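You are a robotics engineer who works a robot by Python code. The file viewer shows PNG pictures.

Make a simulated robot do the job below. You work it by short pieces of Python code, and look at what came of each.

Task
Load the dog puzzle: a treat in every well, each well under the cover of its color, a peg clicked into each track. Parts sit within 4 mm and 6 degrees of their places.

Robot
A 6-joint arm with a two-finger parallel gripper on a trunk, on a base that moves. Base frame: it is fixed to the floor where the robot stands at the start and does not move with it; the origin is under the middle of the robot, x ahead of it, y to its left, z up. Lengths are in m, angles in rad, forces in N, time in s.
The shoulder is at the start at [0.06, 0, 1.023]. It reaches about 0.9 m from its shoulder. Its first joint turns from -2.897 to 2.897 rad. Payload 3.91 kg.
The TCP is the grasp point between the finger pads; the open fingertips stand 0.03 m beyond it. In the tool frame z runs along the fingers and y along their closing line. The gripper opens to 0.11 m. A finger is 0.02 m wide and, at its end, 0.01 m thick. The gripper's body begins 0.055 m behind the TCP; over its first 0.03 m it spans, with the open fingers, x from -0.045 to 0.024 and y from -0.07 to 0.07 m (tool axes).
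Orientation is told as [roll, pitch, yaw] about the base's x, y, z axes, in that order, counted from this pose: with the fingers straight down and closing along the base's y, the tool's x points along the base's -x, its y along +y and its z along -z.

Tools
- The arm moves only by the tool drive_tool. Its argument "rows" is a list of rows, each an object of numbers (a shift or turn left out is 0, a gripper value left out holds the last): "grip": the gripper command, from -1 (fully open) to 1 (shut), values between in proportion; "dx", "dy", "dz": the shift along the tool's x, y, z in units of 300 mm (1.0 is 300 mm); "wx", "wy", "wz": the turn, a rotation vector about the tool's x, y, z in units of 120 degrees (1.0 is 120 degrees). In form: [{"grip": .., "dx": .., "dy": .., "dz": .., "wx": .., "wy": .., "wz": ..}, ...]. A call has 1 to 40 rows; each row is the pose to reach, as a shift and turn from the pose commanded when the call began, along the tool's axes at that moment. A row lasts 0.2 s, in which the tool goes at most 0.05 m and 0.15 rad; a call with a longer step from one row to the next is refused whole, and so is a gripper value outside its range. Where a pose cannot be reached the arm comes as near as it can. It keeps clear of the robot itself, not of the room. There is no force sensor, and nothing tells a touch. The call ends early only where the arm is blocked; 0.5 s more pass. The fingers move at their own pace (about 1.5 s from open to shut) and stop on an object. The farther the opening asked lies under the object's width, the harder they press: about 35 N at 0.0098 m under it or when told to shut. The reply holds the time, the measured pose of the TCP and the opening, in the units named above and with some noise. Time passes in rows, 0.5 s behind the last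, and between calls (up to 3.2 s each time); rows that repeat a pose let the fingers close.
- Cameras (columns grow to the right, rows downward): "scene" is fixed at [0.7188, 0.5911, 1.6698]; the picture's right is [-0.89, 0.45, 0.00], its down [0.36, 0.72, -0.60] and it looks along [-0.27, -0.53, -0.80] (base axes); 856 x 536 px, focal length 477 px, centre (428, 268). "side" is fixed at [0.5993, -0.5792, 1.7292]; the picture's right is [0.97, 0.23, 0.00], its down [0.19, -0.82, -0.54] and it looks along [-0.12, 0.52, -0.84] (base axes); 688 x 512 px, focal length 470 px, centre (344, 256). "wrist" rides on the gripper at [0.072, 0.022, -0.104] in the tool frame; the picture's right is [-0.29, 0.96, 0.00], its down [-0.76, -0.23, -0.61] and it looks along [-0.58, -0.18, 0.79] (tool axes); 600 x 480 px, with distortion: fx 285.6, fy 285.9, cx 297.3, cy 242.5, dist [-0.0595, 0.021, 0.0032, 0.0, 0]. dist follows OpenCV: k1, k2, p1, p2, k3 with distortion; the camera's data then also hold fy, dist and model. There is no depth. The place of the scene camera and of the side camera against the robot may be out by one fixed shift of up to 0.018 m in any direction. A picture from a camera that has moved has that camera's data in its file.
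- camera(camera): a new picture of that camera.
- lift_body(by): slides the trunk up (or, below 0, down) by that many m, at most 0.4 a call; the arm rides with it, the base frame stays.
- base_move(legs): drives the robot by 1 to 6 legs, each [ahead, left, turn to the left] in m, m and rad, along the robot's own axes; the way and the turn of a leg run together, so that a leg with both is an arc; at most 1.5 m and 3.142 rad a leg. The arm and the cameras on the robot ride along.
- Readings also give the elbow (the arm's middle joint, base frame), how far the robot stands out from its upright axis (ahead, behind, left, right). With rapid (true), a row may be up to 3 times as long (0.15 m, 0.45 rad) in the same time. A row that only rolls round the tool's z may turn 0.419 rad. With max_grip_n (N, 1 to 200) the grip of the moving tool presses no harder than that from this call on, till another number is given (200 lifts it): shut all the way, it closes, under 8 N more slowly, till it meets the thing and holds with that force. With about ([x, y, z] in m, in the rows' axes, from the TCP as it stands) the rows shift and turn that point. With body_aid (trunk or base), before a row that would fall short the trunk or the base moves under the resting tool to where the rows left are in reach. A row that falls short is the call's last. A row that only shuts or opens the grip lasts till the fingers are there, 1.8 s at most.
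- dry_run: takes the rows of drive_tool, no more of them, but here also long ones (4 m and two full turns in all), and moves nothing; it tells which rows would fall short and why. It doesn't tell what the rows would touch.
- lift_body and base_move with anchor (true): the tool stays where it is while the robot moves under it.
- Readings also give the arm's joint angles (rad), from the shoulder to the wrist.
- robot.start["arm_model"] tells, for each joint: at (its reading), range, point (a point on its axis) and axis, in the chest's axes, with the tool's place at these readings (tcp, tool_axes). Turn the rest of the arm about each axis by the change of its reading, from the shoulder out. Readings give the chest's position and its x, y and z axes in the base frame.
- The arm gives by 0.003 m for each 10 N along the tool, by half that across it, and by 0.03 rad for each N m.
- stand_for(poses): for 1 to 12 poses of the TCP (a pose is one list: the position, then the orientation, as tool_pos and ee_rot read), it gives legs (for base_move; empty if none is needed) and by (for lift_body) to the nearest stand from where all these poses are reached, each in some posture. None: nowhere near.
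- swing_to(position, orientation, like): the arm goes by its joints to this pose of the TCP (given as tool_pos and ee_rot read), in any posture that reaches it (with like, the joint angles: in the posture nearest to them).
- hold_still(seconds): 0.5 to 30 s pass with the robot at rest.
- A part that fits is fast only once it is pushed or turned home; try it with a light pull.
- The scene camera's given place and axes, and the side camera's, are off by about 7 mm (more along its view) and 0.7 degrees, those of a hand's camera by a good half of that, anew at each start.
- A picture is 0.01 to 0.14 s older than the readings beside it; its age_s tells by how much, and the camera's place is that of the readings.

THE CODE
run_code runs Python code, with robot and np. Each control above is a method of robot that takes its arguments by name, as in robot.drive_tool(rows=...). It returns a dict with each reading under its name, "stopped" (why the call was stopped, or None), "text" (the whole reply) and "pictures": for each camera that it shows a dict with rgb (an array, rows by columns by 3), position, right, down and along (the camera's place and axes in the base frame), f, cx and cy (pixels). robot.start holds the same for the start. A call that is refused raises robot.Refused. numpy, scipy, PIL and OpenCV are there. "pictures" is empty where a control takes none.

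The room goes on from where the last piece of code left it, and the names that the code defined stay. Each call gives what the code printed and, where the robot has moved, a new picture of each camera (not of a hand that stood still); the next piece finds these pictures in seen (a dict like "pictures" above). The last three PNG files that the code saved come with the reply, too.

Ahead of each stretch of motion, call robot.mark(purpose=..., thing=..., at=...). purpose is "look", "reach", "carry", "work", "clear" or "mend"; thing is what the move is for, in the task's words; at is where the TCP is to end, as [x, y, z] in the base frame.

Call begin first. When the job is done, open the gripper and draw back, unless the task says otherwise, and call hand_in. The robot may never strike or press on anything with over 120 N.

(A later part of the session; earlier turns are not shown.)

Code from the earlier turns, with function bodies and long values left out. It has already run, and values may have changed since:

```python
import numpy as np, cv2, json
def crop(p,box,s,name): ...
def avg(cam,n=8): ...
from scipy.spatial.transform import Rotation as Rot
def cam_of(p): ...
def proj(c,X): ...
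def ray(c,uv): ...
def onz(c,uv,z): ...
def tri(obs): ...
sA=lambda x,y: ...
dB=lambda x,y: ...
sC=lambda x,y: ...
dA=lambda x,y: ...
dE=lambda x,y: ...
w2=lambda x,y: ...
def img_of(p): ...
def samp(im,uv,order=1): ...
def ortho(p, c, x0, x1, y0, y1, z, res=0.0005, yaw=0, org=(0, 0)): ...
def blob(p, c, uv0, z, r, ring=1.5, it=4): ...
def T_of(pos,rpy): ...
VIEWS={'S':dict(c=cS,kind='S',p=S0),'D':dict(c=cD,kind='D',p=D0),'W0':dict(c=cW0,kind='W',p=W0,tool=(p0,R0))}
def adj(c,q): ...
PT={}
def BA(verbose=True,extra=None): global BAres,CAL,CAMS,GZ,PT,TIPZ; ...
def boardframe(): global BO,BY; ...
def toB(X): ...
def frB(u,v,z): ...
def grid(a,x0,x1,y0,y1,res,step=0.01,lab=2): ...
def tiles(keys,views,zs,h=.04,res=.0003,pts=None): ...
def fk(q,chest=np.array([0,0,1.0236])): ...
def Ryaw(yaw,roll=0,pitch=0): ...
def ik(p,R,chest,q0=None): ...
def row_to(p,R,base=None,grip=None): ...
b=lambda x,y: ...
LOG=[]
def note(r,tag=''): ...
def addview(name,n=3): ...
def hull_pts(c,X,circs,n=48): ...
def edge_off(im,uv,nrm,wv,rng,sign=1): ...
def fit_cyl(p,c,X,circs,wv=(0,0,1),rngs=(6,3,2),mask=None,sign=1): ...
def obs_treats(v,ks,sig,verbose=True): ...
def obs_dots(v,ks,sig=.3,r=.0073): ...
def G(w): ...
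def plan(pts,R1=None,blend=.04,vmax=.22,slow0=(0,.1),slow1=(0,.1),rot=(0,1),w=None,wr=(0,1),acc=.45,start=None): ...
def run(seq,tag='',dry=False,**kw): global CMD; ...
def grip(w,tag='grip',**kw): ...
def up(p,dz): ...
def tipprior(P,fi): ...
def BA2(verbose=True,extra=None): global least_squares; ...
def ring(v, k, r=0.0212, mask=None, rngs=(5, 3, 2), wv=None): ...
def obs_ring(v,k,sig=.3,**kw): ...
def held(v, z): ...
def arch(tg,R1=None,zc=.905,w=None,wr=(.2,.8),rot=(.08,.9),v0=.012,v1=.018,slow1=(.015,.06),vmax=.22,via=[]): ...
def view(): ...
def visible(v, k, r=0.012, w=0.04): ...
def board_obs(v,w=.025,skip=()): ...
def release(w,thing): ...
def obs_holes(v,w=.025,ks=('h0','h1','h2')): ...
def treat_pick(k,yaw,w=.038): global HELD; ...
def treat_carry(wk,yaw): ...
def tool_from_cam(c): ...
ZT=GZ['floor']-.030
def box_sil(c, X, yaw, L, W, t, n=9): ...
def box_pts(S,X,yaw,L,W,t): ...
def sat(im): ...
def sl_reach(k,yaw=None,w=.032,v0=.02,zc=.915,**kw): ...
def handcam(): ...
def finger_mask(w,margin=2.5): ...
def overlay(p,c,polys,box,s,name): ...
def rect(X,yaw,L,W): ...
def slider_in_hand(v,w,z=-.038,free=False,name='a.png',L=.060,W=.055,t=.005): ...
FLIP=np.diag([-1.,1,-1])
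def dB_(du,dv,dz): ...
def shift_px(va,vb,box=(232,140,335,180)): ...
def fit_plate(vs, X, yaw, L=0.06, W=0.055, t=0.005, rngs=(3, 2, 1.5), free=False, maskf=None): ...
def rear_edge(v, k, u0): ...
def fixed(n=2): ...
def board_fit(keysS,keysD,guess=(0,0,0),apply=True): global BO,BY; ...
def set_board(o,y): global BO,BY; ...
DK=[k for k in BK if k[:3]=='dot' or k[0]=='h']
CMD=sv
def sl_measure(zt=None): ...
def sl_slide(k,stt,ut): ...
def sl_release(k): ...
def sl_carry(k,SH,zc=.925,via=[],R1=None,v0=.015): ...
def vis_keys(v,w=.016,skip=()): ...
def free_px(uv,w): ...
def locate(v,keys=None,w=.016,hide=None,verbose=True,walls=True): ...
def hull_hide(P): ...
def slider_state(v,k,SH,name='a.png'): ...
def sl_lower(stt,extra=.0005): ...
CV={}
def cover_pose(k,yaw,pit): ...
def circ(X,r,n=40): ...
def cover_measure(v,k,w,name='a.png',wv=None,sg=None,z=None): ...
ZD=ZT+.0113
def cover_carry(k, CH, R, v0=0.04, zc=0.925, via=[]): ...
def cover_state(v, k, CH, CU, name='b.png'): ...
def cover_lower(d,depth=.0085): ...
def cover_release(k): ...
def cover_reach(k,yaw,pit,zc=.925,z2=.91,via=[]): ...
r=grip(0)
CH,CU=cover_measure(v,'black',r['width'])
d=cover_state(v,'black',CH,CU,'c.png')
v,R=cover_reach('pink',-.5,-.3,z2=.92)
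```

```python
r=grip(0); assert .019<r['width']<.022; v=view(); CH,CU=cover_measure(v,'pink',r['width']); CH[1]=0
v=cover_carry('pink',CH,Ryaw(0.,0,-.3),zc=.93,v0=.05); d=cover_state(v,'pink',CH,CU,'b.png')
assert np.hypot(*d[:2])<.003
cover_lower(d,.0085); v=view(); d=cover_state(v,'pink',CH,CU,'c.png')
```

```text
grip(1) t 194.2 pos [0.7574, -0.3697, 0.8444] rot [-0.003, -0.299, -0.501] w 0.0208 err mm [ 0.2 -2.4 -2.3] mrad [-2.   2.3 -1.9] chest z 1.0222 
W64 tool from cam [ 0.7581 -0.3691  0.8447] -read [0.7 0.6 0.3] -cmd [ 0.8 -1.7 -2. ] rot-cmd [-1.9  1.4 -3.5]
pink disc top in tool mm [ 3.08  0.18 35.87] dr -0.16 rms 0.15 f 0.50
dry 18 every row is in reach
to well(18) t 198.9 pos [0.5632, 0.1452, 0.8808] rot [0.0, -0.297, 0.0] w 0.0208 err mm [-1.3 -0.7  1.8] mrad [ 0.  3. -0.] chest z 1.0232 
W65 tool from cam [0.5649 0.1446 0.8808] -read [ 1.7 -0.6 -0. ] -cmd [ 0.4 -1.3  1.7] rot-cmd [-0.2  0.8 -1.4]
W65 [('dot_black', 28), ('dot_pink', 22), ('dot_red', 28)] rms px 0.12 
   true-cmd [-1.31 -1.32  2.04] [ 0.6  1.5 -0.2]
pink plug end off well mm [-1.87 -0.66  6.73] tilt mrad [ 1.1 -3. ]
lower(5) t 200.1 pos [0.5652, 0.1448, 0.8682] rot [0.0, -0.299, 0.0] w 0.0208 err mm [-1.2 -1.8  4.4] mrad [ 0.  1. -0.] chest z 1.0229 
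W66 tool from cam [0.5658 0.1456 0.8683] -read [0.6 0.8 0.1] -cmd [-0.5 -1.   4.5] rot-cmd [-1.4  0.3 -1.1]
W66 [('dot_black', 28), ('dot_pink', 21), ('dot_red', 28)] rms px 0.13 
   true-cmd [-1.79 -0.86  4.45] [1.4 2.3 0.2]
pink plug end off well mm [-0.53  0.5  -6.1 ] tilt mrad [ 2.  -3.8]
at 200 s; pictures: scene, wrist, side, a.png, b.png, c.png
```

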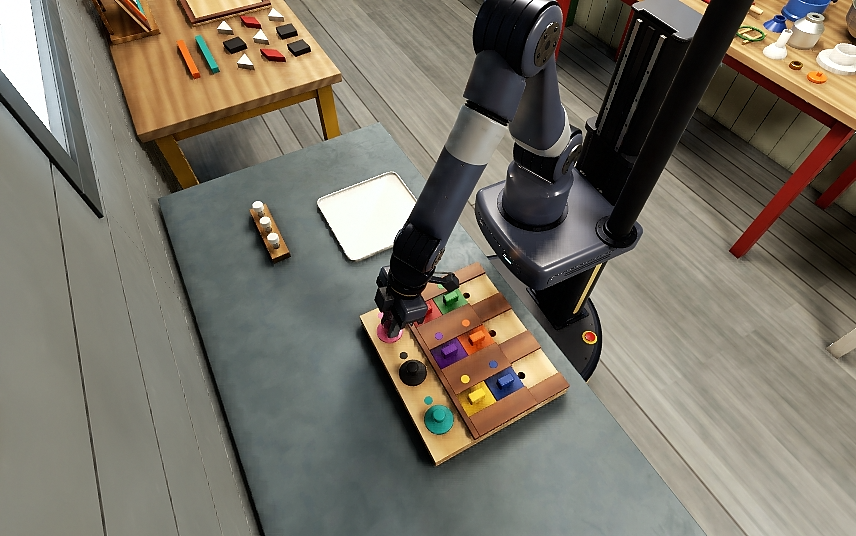

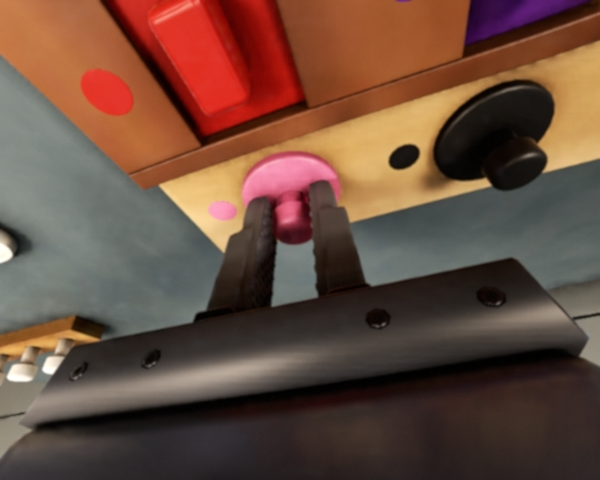

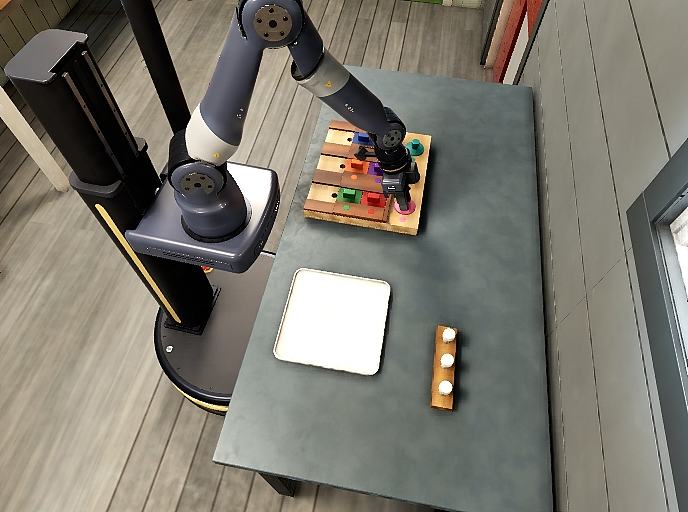

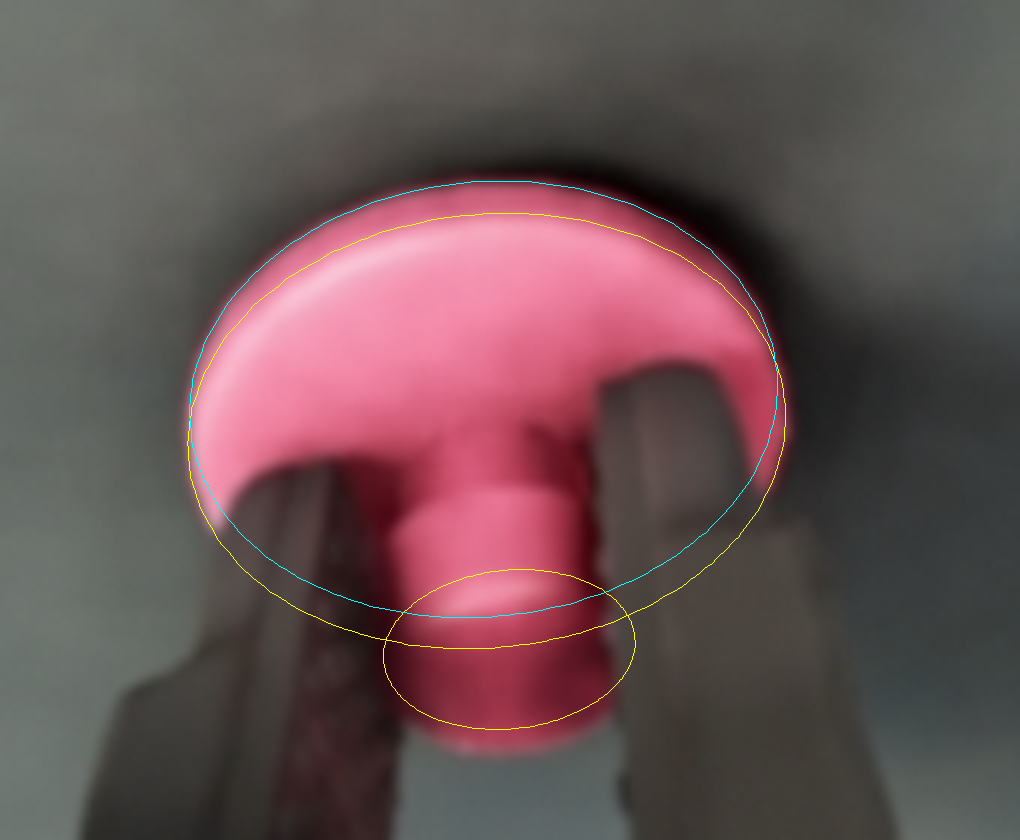

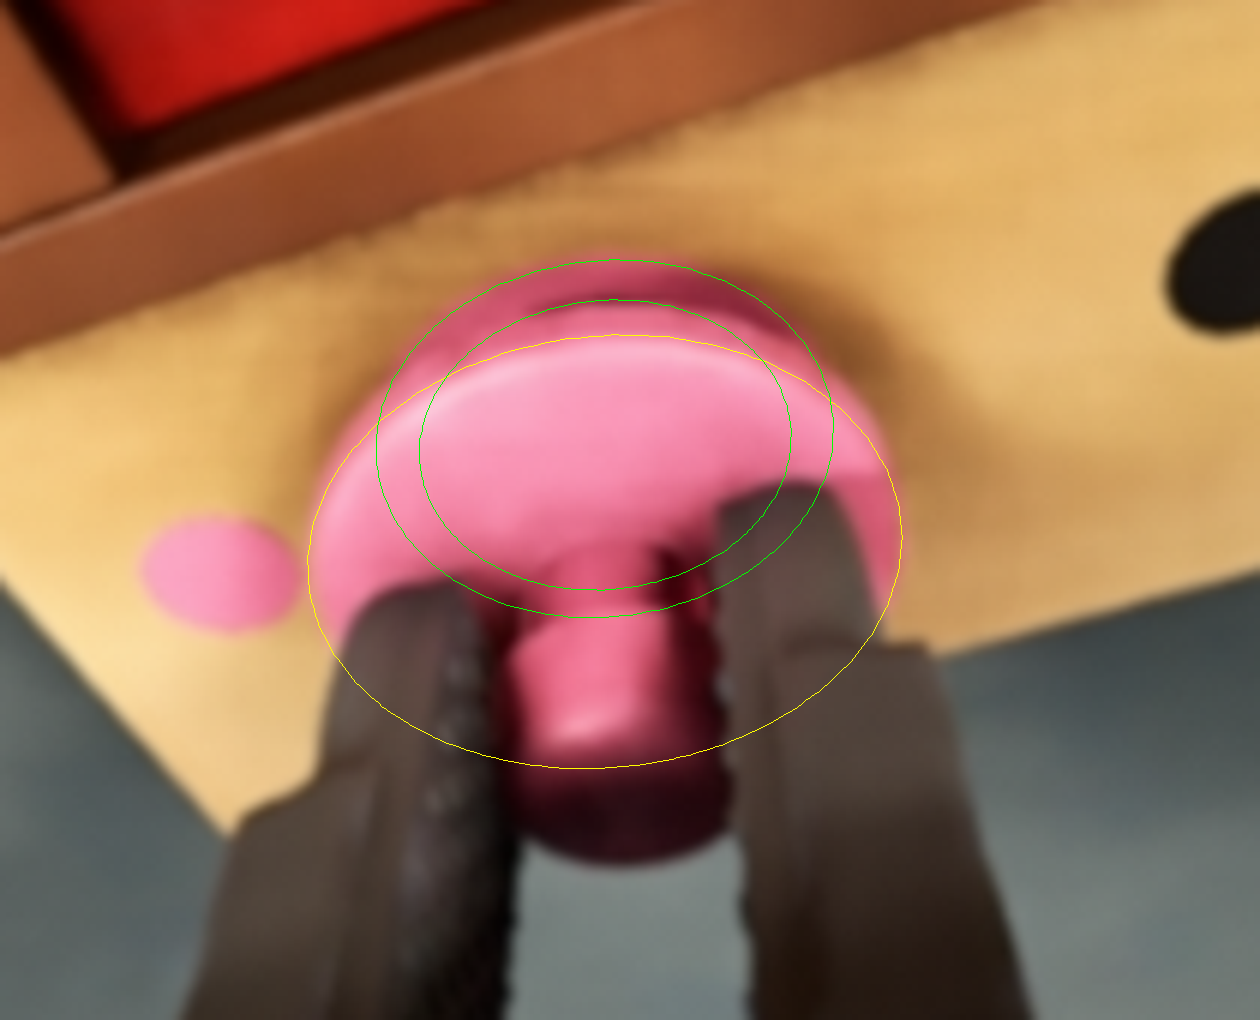

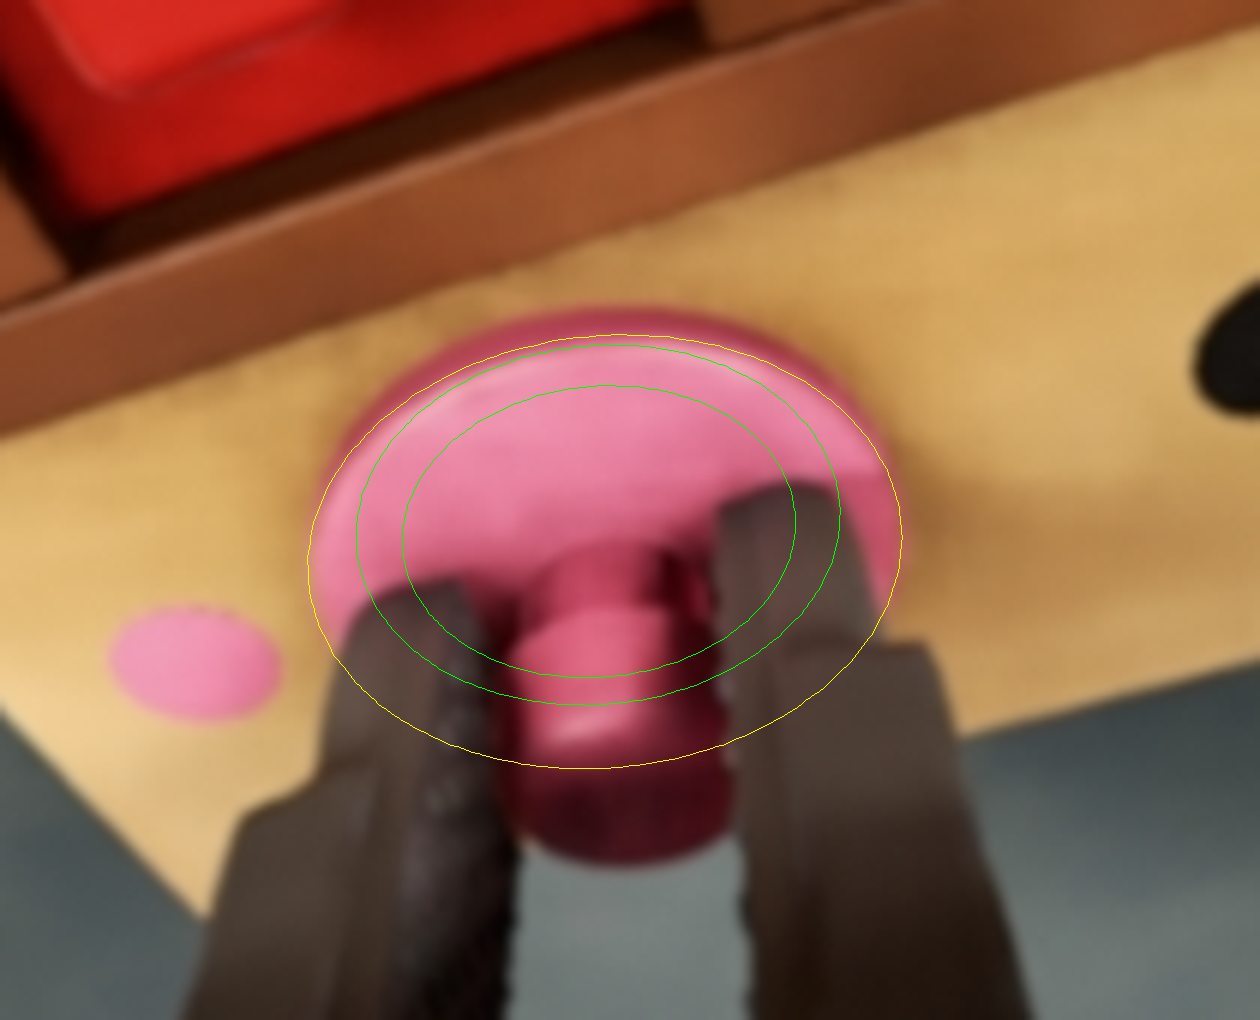

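```python
def peg_polys(X,hr=.0115,hh=.014,sr=.006,zr=.816):
    return [(circ(X,hr),(255,0,0)),(circ(X-[0,0,hh],hr),(0,160,255)),(circ(np.r_[X[:2],zr],sr),(0,255,0))]
overlay(VIEWS['W59']['p'],CAMS['W59'],peg_polys(PT['peg2']),(0,245,120,365),9,'a.png')
overlay(VIEWS['W66']['p'],CAMS['W66'],sum([peg_polys(PT['peg%d'%i]) for i in range(3)],[]),(0,305,115,395),10,'b.png')
overlay(VIEWS['S']['p'],CAMS['S'],sum([peg_polys(PT['peg%d'%i]) for i in range(3)],[]),(240,192,300,268),13,'c.png')
```

```text
at 200 s; pictures: a.png, b.png, c.png
```

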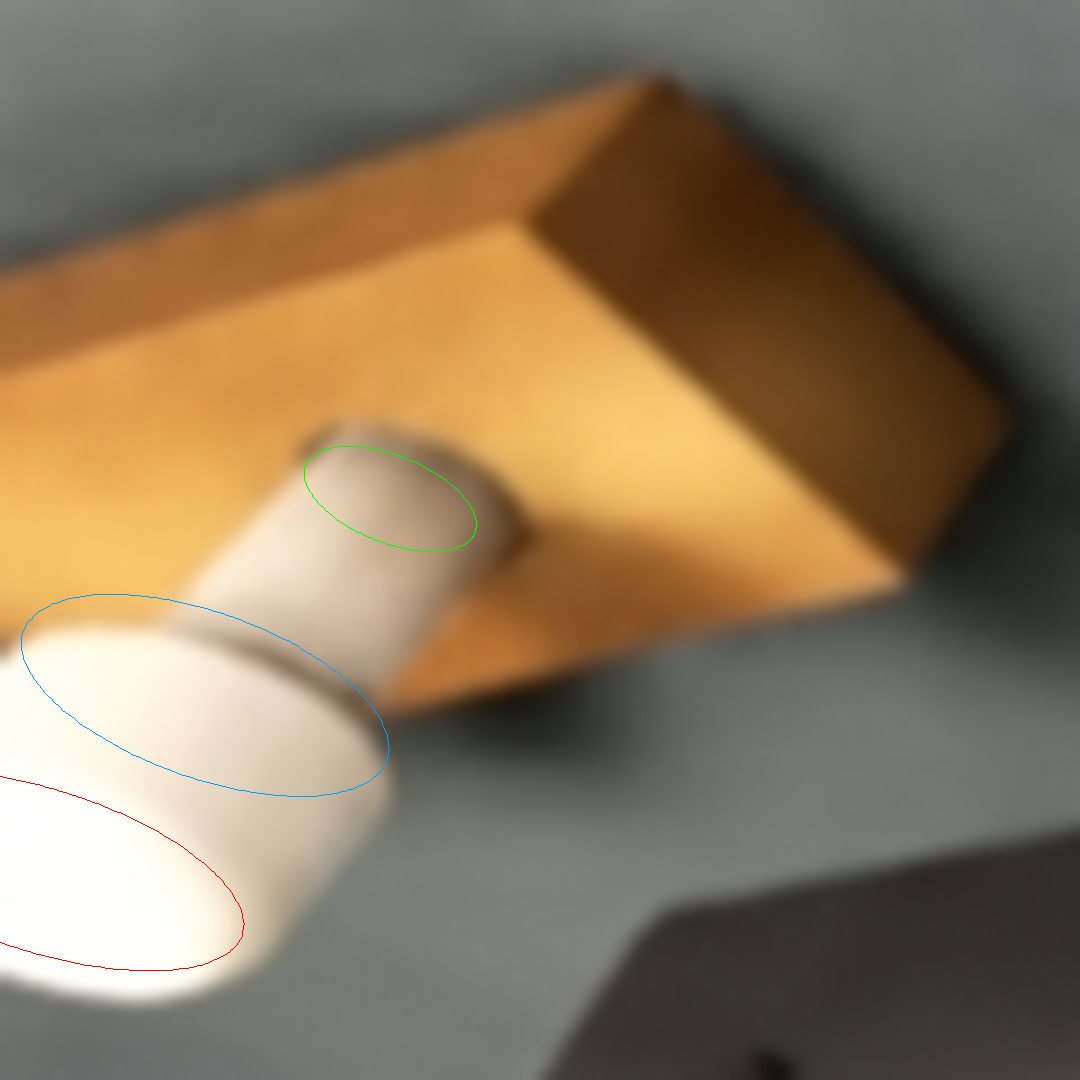

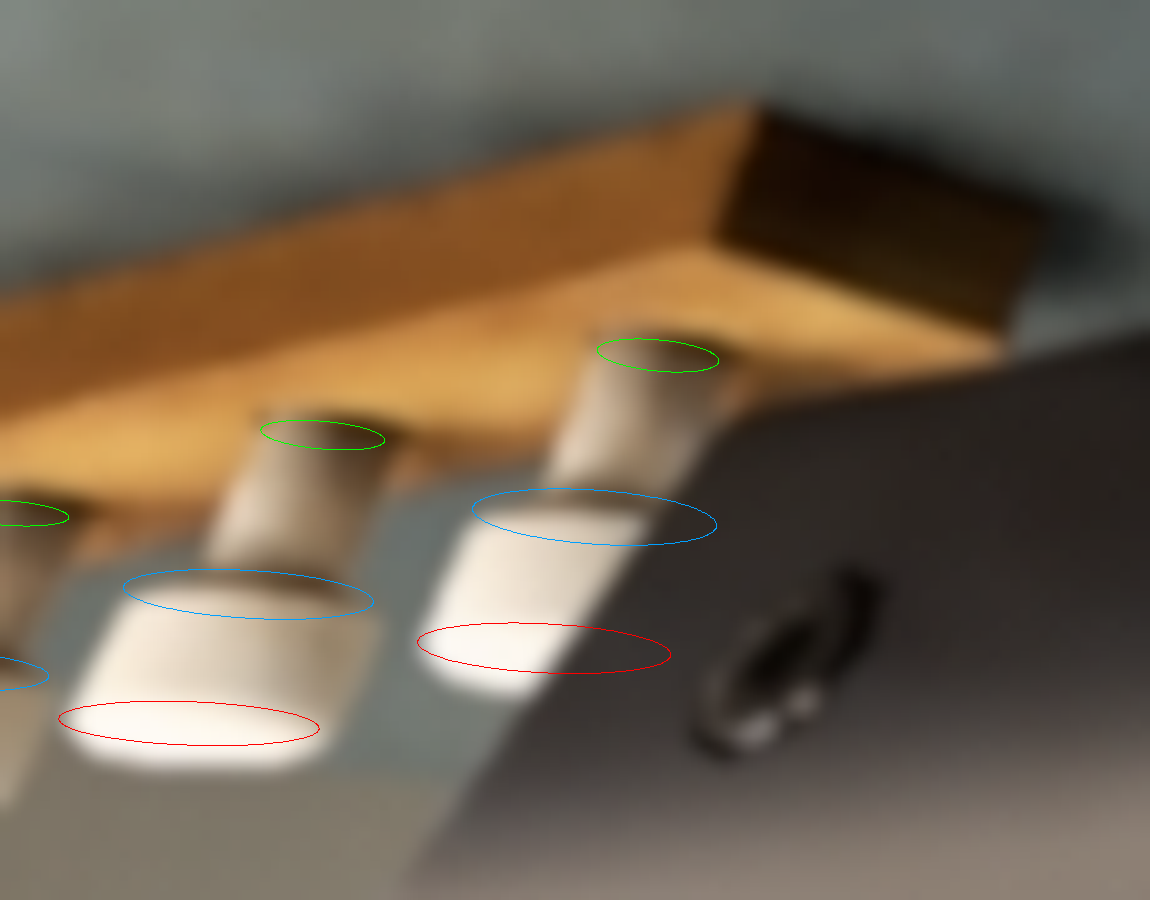

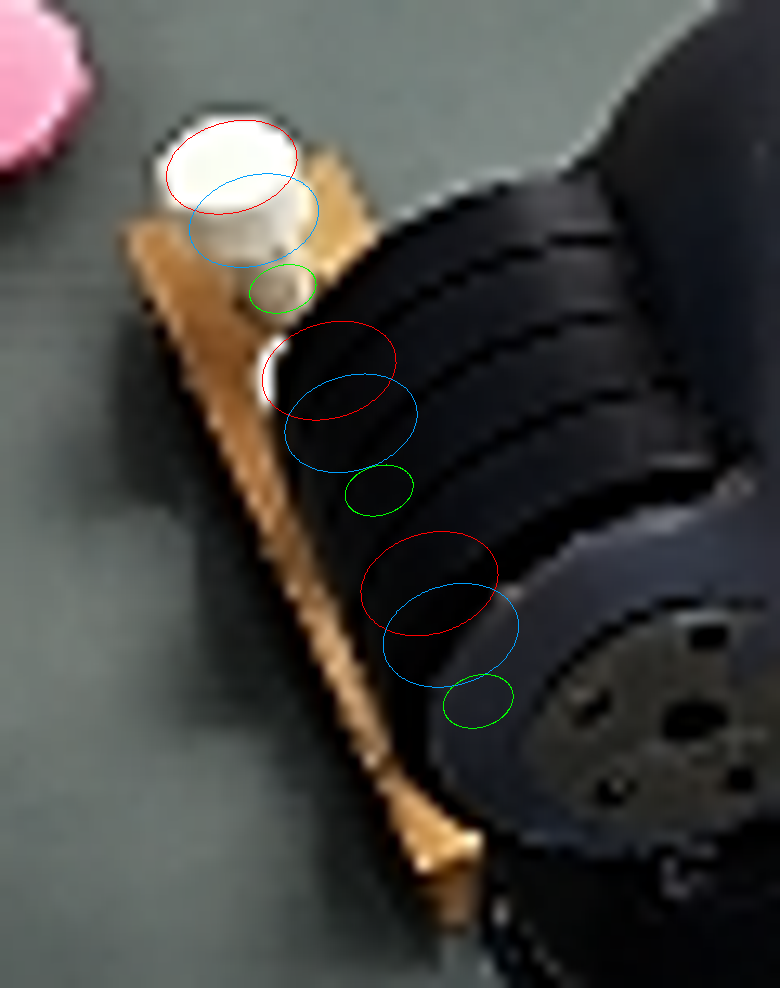

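```python
robot.mark(purpose='clear',thing='pink cover',at=list(map(float,up(CMD[0],.002))))
r=run([(up(CMD[0],.002),CMD[1],G(.032))],'open')
if r['width']<.028: r=robot.hold_still(seconds=.5); note(r,'hold')
assert r['width']>.028
ZP=.850
def peg_reach(k,v0=.024,zc=.93):
    tg=np.r_[PT[k][:2],ZP-.0135+.03]-np.array([.0003,-.0015,0])
    seq=plan([np.r_[CMD[0][:2],zc],np.r_[tg[:2],.925],tg],Ryaw(BY),blend=[(zc-CMD[0][2]-v0,.08),(.08,.925-tg[2]-.022)],w=.04,wr=(.25,.8),rot=(.14,.85),slow1=(.015,.06))
    robot.mark(purpose='reach',thing='peg',at=list(map(float,tg))); run(seq,'to '+k); return view()
def peg_measure(v,w,name='a.png'):
    c=handcam(); z=(LOG[-1]['pos'][2]+VIEWS[v]['tool'][0][2])/2; X0=np.array([0,0,ZP-z-.001]); fm=finger_mask(w,2)
    for it in range(2):
        X0,dr,e,f=fit_cyl(VIEWS[v]['p'],c,X0,[(.0115,0),(.0115,-.0135)],wv=(0,0,1),sign=-1,rngs=(8,4,2) if it==0 else (3,2),mask=lambda d:fm(None,proj(c,X0+d))&~((d[:,0]<-.004)&(abs(d[:,1]-.003)<.0075)))
    print('head in hand mm',np.round(X0*1e3,2),'dr %.2f rms %.2f f %.2f'%(dr*1e3,e,f))
    overlay(VIEWS[v]['p'],c,[(circ(X0,.0115+dr),(255,0,0)),(circ(X0-[0,0,.0135],.0115+dr),(0,160,255)),(circ(np.r_[X0[:2],.816-z],.0065),(0,255,0))],(225,135,365,265),8,name)
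    return X0
v=peg_reach('peg2'); X0=peg_measure(v,.04)
```

```text
open(1) t 200.7 pos [0.5663, 0.145, 0.8674] rot [-0.001, -0.297, 0.0] w 0.0317 err mm [-0.1 -1.6  1.6] mrad [-1.   3.  -0.3] chest z 1.0226 
to peg2(13) t 204.3 pos [0.7147, -0.1735, 0.8664] rot [-0.002, 0.002, 0.032] w 0.0397 err mm [ 0.7 -0.7 -0.1] mrad [-2.1  1.9  1.2] chest z 1.0233 
W67 tool from cam [ 0.7145 -0.1726  0.8667] -read [-0.2  0.9  0.3] -cmd [0.6 0.1 0.2] rot-cmd [-0.3  0.2  0.9]
head in hand mm [  1.52  -0.62 -17.55] dr 0.14 rms 0.33 f 0.76
at 204 s; pictures: scene, wrist, side, a.png
```

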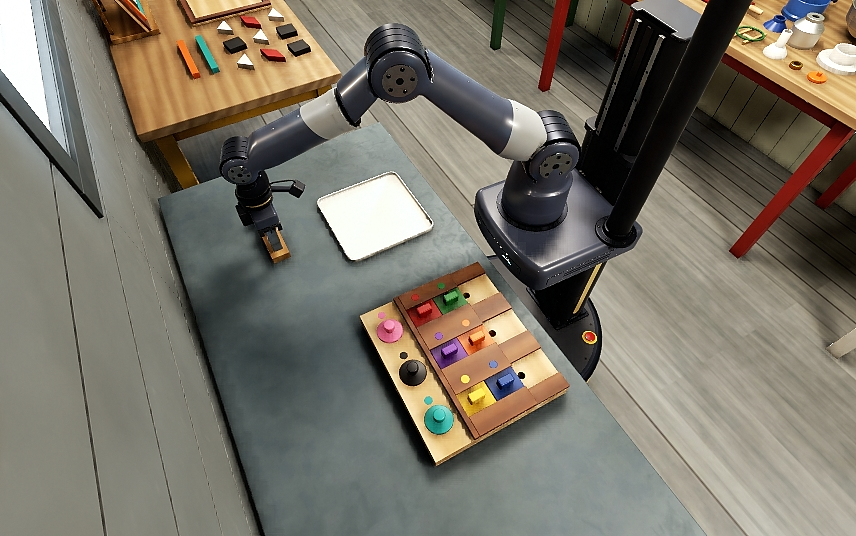

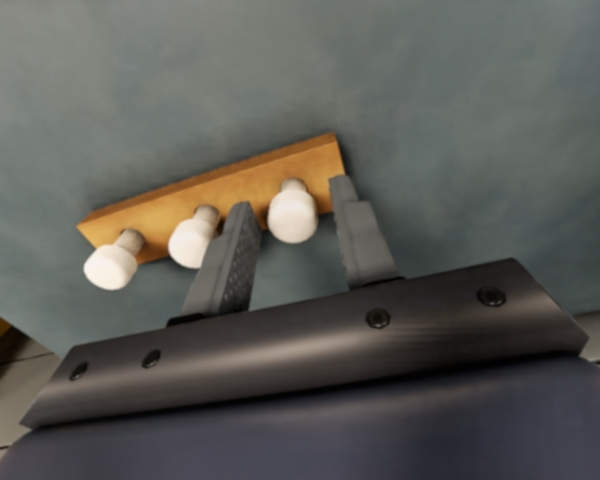

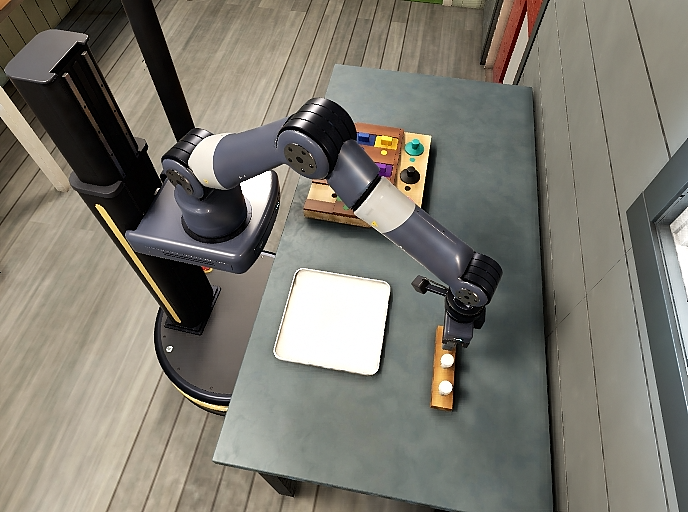

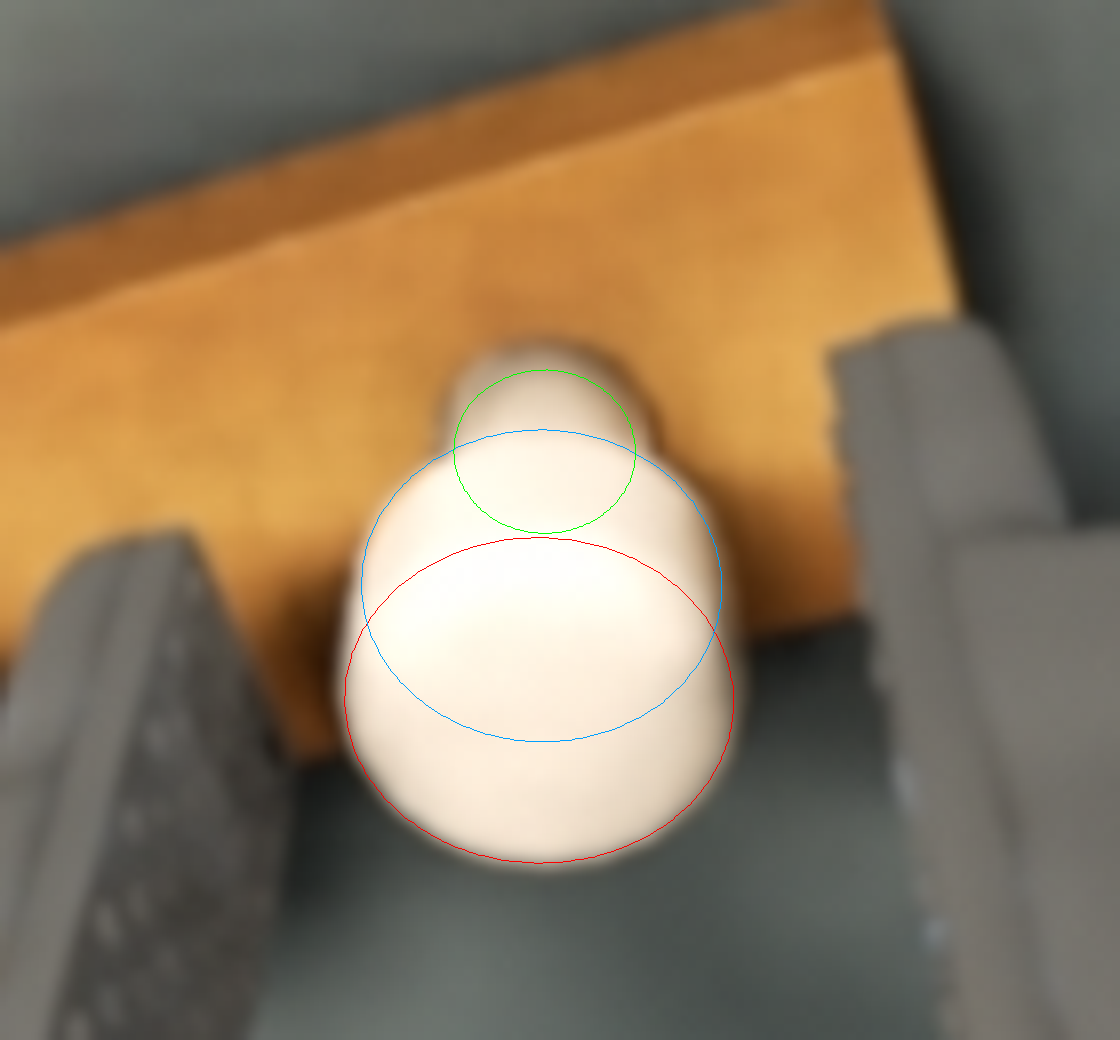

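```python
r=grip(0,max_grip_n=40); assert .019<r['width']<.025
v=view(); X0=peg_measure(v,r['width']); ZG_peg=(LOG[-1]['pos'][2]+VIEWS[v]['tool'][0][2])/2
def peg_carry(h,X0,ztip):
    tg=PT[h]+[0,0,.008-ztip]-Rot.from_rotvec([0,0,BY]).apply([X0[0],0,0])-np.array([.0005,-.0003,.0005])
    robot.mark(purpose='carry',thing='peg',at=list(map(float,tg)))
    zc=.952
    seq=plan([np.r_[CMD[0][:2],zc],np.r_[tg[:2],zc],tg],Ryaw(BY),blend=[(zc-CMD[0][2]-.032,.08),(.05,zc-tg[2]-.02)],slow0=(.024,.05),slow1=(.015,.05))
    r=run(seq,'to '+h); assert .019<r['width']<.025
    return view()
v=peg_carry('h2',X0,ZT-ZG_peg); crop(VIEWS[v]['p'],(225,115,365,265),8,'b.png')
fixed(2); crop(VIEWS['S']['p'],(490,335,560,395),14,'c.png')
```

```text
grip(1) t 205.1 pos [0.7145, -0.1733, 0.8665] rot [-0.002, 0.002, 0.032] w 0.0225 err mm [ 0.5 -0.5  0. ] mrad [-2.1  1.9  1.2] chest z 1.0233 
W68 tool from cam [ 0.7144 -0.1724  0.8668] -read [-0.1  0.9  0.3] -cmd [0.4 0.3 0.3] rot-cmd [-0.4  1.3  1. ]
head in hand mm [  1.91  -0.4  -17.65] dr 0.12 rms 0.15 f 0.26
to h2(21) t 210.5 pos [0.3901, 0.3393, 0.904] rot [-0.002, 0.002, 0.032] w 0.0225 err mm [ 1.6 -0.7 -0.1] mrad [-2.1  1.9  1.2] chest z 1.0227 
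W69 tool from cam [0.39   0.3397 0.9052] -read [-0.1  0.4  1.2] -cmd [ 1.5 -0.3  1.1] rot-cmd [-2.9  0.5 -1.1]
at 210 s; pictures: scene, wrist, side, a.png, b.png, c.png
```

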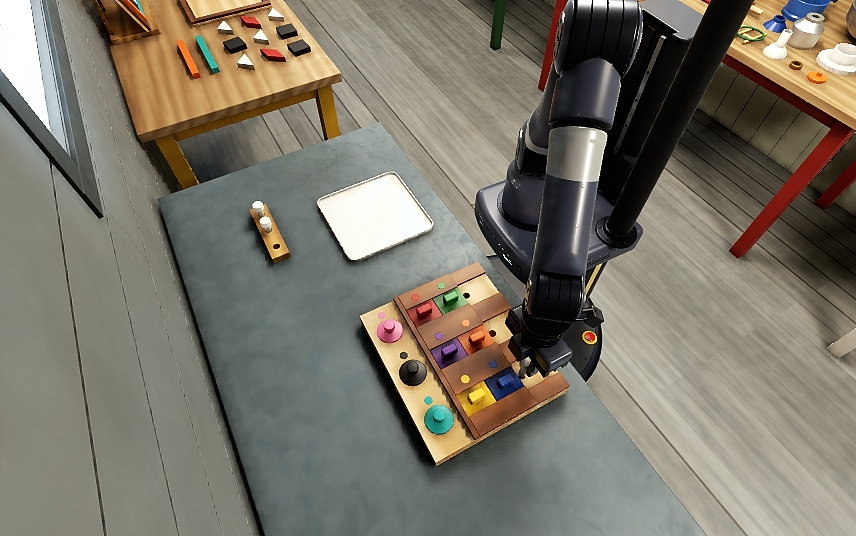

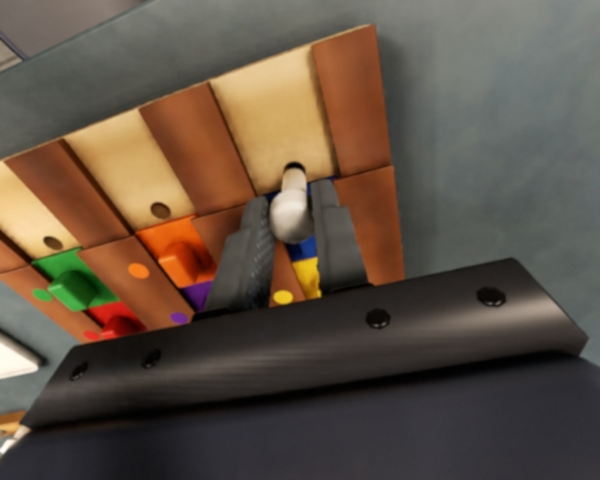

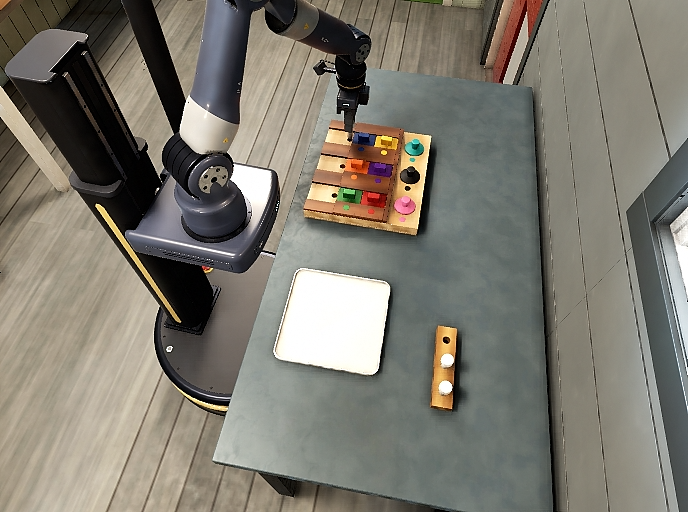

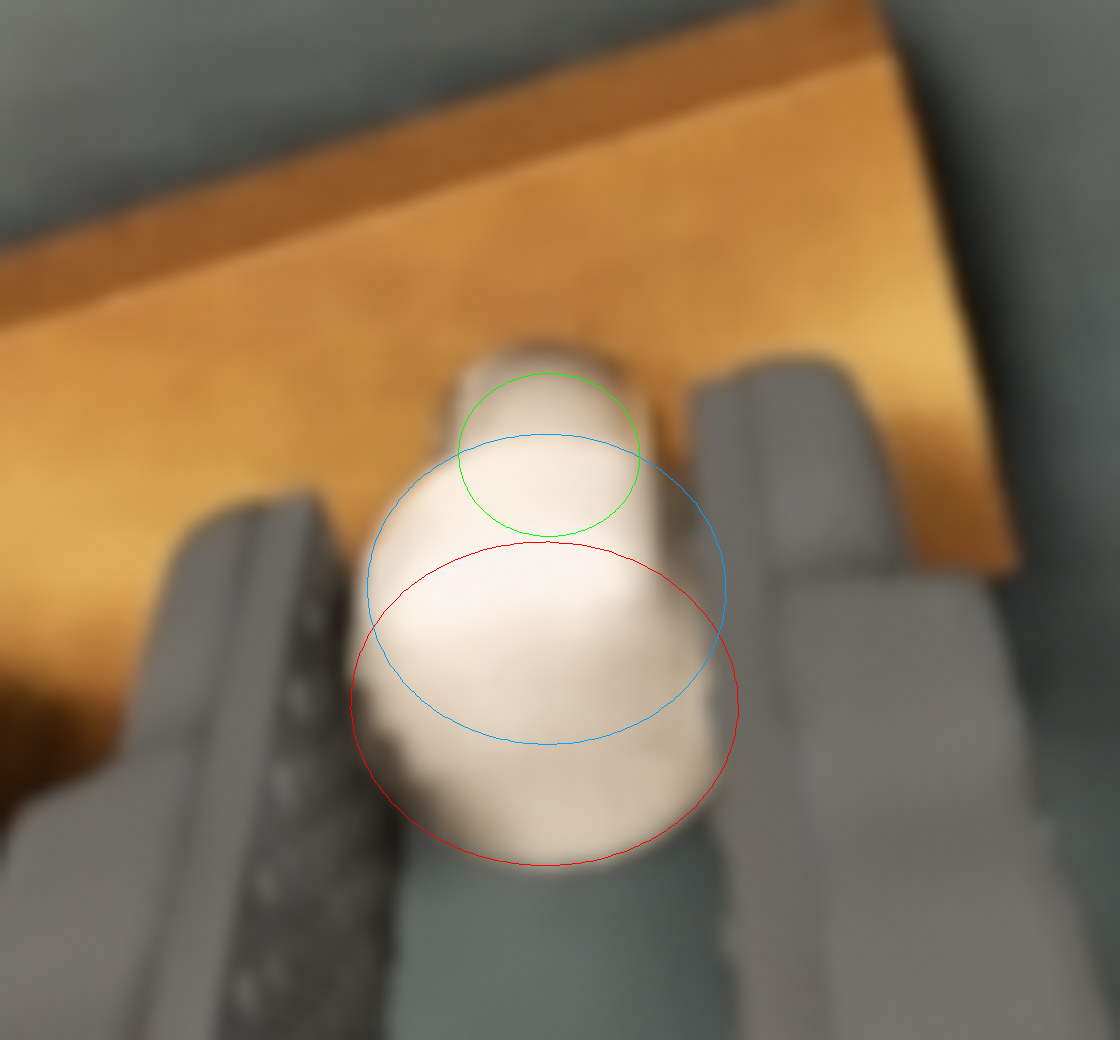

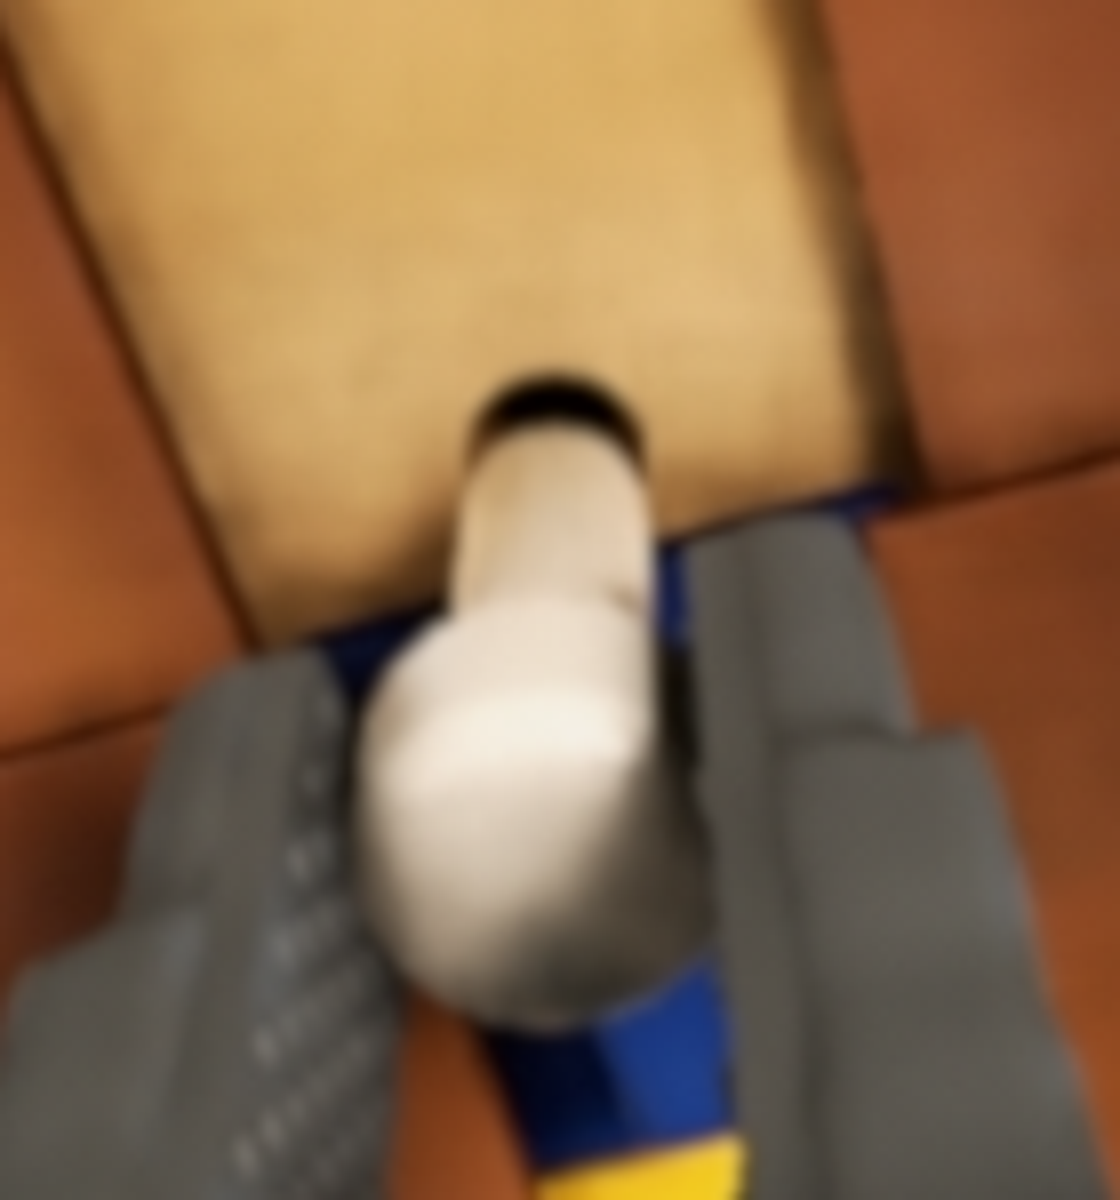

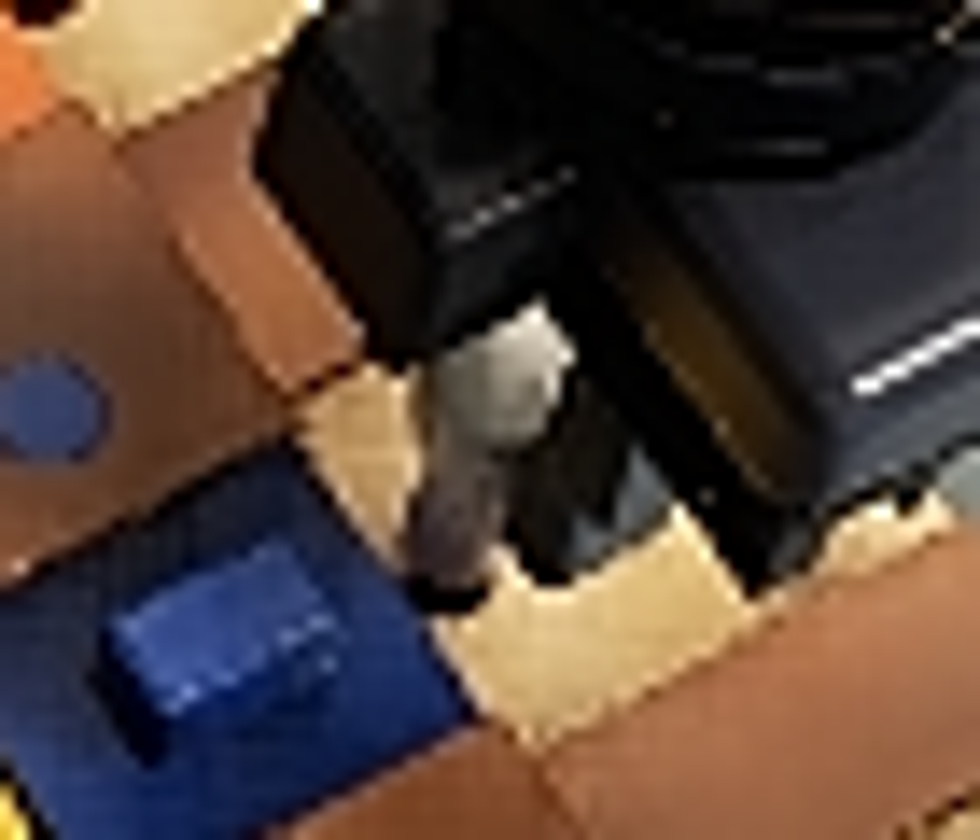

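```python
def peg_hide(X0): return hull_hide(np.vstack([circ(X0,.012),circ(X0-[0,0,.014],.012),circ(np.r_[X0[:2],-.07],.0072)]))
tp,tR=locate(v,w=.0225,hide=peg_hide(X0),keys=['h0','h1','h2','dot_green','dot_orange','dot_purple','dot_yellow'])
Hh=tR@FLIP
print('hole in hand',np.round(Hh.T@(PT['h2']-tp)*1e3,2))
def pegw(x,y,z): return tp+Hh@np.array([x,y,z])
polys=[(circ(PT['h2'],.0072),(0,255,0)),(circ(pegw(X0[0],0,X0[2]),.0115),(255,0,0))]+[(circ(pegw(X0[0],0,z),.0066),col) for z,col in((-.0685,(255,0,255)),(-.0655,(0,200,255)))]
overlay(VIEWS[v]['p'],CAMS[v],polys,(265,150,325,210),16,'a.png')
overlay(VIEWS['S']['p'],CAMS['S'],polys,(508,352,540,384),30,'b.png')
overlay(VIEWS['D']['p'],CAMS['D'],polys,(334,118,366,150),30,'c.png')
```

```text
W69 [('h0', 26), ('h1', 23), ('dot_green', 28), ('dot_orange', 28), ('dot_purple', 17)] rms px 0.17 
   true-cmd [1.06 0.06 1.06] [-2.8  2.8 -0.8]
hole in hand [  1.56  -0.13 -77.15]
at 210 s; pictures: a.png, b.png, c.png
```

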